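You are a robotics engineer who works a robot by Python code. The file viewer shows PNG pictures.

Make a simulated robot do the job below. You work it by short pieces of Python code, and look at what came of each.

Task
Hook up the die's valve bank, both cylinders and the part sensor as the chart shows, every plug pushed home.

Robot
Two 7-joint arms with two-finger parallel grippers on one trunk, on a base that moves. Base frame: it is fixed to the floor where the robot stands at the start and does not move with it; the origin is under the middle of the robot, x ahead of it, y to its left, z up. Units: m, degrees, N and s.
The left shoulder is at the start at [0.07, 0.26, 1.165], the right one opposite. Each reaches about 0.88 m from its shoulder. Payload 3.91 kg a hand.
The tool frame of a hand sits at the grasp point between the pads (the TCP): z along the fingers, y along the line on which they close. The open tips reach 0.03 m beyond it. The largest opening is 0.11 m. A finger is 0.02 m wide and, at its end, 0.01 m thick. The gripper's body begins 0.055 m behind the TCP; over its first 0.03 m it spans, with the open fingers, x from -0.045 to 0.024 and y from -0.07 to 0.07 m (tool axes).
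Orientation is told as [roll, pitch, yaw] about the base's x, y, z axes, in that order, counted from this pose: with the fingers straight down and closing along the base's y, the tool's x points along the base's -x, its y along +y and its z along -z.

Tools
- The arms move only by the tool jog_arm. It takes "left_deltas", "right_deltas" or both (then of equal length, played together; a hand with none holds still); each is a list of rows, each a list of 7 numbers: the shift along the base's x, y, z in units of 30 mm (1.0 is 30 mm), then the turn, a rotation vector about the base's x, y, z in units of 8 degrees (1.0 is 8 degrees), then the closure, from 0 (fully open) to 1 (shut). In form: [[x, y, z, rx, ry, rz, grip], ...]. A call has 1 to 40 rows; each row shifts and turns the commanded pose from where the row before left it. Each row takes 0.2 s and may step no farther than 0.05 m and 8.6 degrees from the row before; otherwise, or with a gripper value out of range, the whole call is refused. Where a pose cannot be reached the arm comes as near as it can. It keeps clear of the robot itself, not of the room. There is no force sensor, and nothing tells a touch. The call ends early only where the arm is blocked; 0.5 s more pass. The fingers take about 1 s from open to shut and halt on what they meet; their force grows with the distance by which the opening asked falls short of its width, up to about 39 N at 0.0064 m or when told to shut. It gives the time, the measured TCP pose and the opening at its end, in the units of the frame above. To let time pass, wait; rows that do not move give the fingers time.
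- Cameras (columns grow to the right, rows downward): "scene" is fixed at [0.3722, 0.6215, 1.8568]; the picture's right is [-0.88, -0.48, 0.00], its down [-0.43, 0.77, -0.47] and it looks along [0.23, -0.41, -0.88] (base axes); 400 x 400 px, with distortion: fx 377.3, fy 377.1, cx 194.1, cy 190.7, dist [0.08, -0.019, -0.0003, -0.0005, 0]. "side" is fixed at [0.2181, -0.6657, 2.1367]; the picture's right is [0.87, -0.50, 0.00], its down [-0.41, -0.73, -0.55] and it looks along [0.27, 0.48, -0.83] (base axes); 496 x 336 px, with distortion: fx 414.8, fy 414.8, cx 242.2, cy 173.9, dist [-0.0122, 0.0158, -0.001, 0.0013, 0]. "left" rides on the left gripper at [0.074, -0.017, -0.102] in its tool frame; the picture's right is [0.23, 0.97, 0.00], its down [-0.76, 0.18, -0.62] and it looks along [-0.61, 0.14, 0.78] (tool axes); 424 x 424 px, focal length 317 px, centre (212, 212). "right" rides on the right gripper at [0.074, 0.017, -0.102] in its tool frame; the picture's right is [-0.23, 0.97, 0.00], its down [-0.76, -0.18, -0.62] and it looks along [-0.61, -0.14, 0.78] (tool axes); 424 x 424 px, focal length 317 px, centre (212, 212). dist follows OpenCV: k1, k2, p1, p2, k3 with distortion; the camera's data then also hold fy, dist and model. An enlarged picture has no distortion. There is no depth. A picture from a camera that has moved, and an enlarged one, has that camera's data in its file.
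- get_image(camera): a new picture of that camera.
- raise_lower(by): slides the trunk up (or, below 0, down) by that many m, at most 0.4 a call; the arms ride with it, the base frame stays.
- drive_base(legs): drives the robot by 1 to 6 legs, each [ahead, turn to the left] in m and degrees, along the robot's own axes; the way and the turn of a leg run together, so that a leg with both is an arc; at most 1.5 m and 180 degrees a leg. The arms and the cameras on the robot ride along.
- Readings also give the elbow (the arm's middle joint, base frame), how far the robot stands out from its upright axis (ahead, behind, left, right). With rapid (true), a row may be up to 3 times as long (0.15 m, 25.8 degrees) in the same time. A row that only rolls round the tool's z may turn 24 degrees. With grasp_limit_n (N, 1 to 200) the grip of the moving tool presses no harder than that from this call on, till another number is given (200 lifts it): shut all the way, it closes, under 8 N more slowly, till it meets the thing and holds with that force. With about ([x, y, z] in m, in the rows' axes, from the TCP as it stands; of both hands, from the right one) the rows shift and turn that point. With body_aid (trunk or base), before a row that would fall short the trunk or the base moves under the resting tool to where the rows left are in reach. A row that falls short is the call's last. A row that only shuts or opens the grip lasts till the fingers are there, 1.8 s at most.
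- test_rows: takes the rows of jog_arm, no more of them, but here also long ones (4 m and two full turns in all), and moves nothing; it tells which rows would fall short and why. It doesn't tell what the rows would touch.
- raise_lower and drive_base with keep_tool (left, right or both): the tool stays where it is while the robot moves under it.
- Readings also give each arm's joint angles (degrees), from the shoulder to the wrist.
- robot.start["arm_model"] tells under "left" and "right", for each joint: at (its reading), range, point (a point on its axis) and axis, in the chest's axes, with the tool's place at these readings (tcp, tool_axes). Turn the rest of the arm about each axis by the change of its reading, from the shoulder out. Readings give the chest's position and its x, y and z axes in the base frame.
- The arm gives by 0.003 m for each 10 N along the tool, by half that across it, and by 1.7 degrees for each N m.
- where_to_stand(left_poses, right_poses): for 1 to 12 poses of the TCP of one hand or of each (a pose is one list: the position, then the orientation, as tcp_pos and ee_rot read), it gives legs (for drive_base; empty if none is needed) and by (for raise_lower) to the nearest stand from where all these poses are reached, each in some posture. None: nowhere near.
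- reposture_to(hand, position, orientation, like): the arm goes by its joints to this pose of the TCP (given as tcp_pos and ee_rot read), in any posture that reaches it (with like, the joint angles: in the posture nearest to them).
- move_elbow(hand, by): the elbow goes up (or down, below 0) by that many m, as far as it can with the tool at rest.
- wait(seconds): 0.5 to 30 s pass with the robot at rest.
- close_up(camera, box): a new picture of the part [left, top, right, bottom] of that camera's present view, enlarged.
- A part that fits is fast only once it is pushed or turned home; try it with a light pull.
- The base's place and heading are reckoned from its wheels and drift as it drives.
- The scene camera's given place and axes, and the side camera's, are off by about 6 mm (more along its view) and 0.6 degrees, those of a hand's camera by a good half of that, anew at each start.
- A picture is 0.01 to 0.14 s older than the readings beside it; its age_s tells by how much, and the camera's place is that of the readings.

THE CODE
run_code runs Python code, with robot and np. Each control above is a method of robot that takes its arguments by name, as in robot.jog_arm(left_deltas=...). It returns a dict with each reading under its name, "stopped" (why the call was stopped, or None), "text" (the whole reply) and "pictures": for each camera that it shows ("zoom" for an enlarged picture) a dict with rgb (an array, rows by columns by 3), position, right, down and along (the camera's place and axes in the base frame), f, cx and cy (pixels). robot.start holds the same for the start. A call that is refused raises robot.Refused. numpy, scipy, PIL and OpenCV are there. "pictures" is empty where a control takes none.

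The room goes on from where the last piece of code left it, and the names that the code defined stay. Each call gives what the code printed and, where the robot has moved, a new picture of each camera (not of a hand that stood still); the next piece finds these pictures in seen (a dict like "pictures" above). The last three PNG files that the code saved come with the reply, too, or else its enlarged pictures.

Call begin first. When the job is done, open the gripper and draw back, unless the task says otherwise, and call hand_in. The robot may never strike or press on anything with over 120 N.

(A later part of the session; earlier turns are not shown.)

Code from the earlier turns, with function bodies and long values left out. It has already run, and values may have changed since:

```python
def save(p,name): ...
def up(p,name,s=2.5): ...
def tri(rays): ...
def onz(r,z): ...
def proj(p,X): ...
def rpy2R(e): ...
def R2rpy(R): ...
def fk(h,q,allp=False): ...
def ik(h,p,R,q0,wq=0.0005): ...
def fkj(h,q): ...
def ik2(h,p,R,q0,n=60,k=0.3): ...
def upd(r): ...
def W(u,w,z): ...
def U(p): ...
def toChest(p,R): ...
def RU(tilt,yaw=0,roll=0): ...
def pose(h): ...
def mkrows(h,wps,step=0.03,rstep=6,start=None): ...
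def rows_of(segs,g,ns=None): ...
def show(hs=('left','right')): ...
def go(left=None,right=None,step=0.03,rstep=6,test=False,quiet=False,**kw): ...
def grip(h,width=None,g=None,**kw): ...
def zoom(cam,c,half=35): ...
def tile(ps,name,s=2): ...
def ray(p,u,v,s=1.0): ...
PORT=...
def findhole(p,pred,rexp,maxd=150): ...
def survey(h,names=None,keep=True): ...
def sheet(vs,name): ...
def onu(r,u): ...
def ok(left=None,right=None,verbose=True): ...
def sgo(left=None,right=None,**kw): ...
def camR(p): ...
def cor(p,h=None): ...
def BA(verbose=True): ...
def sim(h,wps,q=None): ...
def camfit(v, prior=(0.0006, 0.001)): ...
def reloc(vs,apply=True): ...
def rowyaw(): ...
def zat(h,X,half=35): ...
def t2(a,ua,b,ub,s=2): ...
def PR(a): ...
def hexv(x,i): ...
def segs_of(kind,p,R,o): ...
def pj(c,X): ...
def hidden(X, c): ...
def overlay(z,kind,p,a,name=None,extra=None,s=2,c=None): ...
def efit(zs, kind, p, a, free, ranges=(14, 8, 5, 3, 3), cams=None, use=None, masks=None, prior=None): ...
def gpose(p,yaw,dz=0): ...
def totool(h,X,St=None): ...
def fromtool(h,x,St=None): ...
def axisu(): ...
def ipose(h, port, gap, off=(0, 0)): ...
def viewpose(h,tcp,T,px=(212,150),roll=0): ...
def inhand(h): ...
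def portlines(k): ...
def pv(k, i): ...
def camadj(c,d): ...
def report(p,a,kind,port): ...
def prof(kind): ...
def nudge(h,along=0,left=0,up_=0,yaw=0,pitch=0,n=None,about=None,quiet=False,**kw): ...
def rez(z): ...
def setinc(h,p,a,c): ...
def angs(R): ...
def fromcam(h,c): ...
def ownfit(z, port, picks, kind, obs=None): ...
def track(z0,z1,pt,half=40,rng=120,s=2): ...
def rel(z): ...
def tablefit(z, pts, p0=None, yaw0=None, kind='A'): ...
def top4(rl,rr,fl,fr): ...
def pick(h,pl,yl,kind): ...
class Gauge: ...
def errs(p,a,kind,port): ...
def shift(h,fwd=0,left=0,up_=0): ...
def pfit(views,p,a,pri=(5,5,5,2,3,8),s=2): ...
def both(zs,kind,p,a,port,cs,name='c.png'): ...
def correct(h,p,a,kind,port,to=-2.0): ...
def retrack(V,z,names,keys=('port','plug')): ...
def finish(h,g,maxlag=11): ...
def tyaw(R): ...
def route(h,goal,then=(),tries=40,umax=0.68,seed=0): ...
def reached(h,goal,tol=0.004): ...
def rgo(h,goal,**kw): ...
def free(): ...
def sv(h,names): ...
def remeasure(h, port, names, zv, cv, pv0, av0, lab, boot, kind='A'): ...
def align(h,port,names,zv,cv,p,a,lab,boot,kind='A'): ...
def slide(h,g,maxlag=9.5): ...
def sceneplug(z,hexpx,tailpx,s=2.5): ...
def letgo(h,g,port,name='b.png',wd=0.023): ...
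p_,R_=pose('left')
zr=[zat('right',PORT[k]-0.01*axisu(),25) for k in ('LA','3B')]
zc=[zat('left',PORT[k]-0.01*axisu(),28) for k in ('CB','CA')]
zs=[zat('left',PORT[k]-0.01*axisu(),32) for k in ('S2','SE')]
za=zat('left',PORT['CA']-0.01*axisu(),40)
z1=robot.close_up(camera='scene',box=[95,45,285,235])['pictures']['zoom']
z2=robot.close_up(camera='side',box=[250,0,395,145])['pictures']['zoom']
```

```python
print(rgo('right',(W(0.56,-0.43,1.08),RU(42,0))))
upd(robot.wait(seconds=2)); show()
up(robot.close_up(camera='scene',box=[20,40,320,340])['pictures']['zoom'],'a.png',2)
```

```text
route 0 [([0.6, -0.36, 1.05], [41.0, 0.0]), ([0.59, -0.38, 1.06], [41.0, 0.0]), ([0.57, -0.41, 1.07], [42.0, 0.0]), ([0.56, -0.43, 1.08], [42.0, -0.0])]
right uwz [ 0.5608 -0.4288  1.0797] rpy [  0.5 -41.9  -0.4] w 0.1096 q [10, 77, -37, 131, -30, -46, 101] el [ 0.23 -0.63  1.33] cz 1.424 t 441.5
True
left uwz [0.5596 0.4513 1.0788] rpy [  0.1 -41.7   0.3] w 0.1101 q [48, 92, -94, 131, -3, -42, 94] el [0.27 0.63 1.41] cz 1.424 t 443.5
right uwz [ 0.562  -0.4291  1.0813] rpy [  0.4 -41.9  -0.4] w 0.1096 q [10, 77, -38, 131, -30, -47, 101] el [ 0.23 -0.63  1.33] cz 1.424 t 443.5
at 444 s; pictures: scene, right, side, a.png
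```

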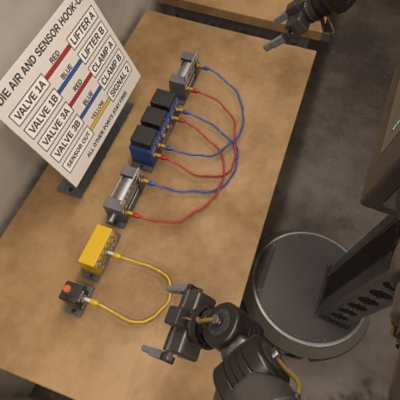

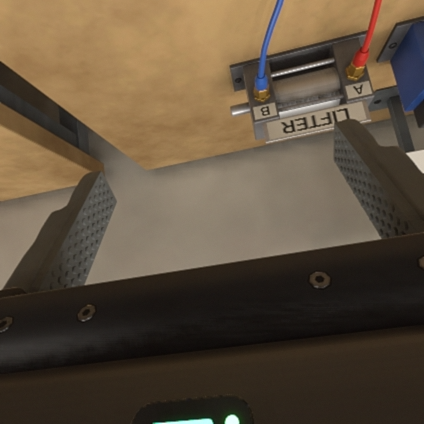

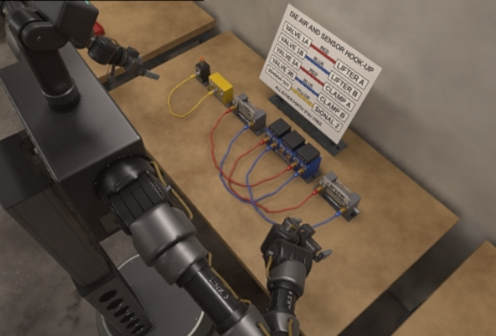

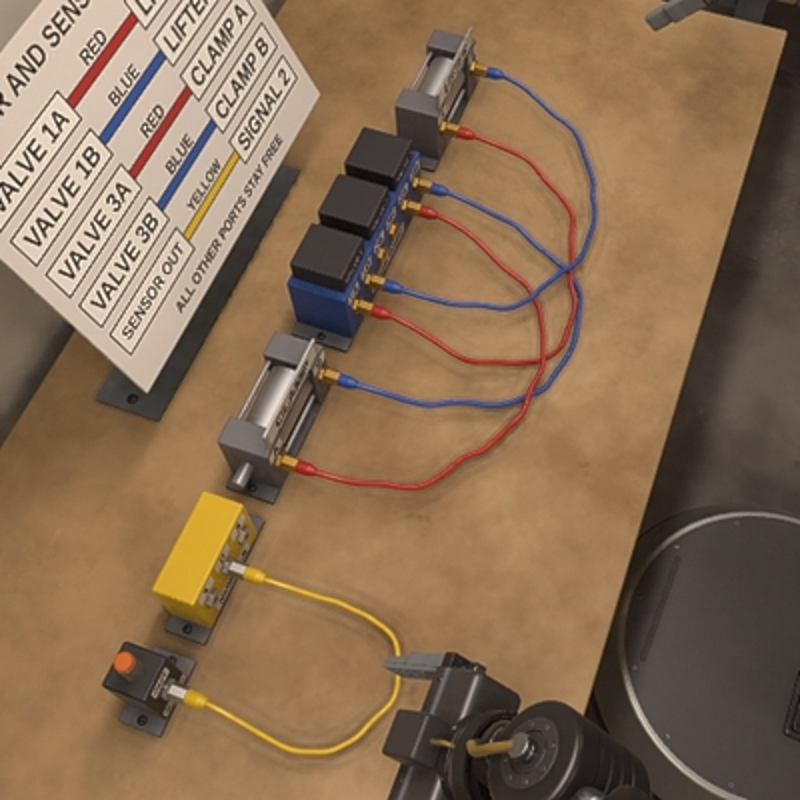

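Request:
hand_in()

```text
Handed in.
```

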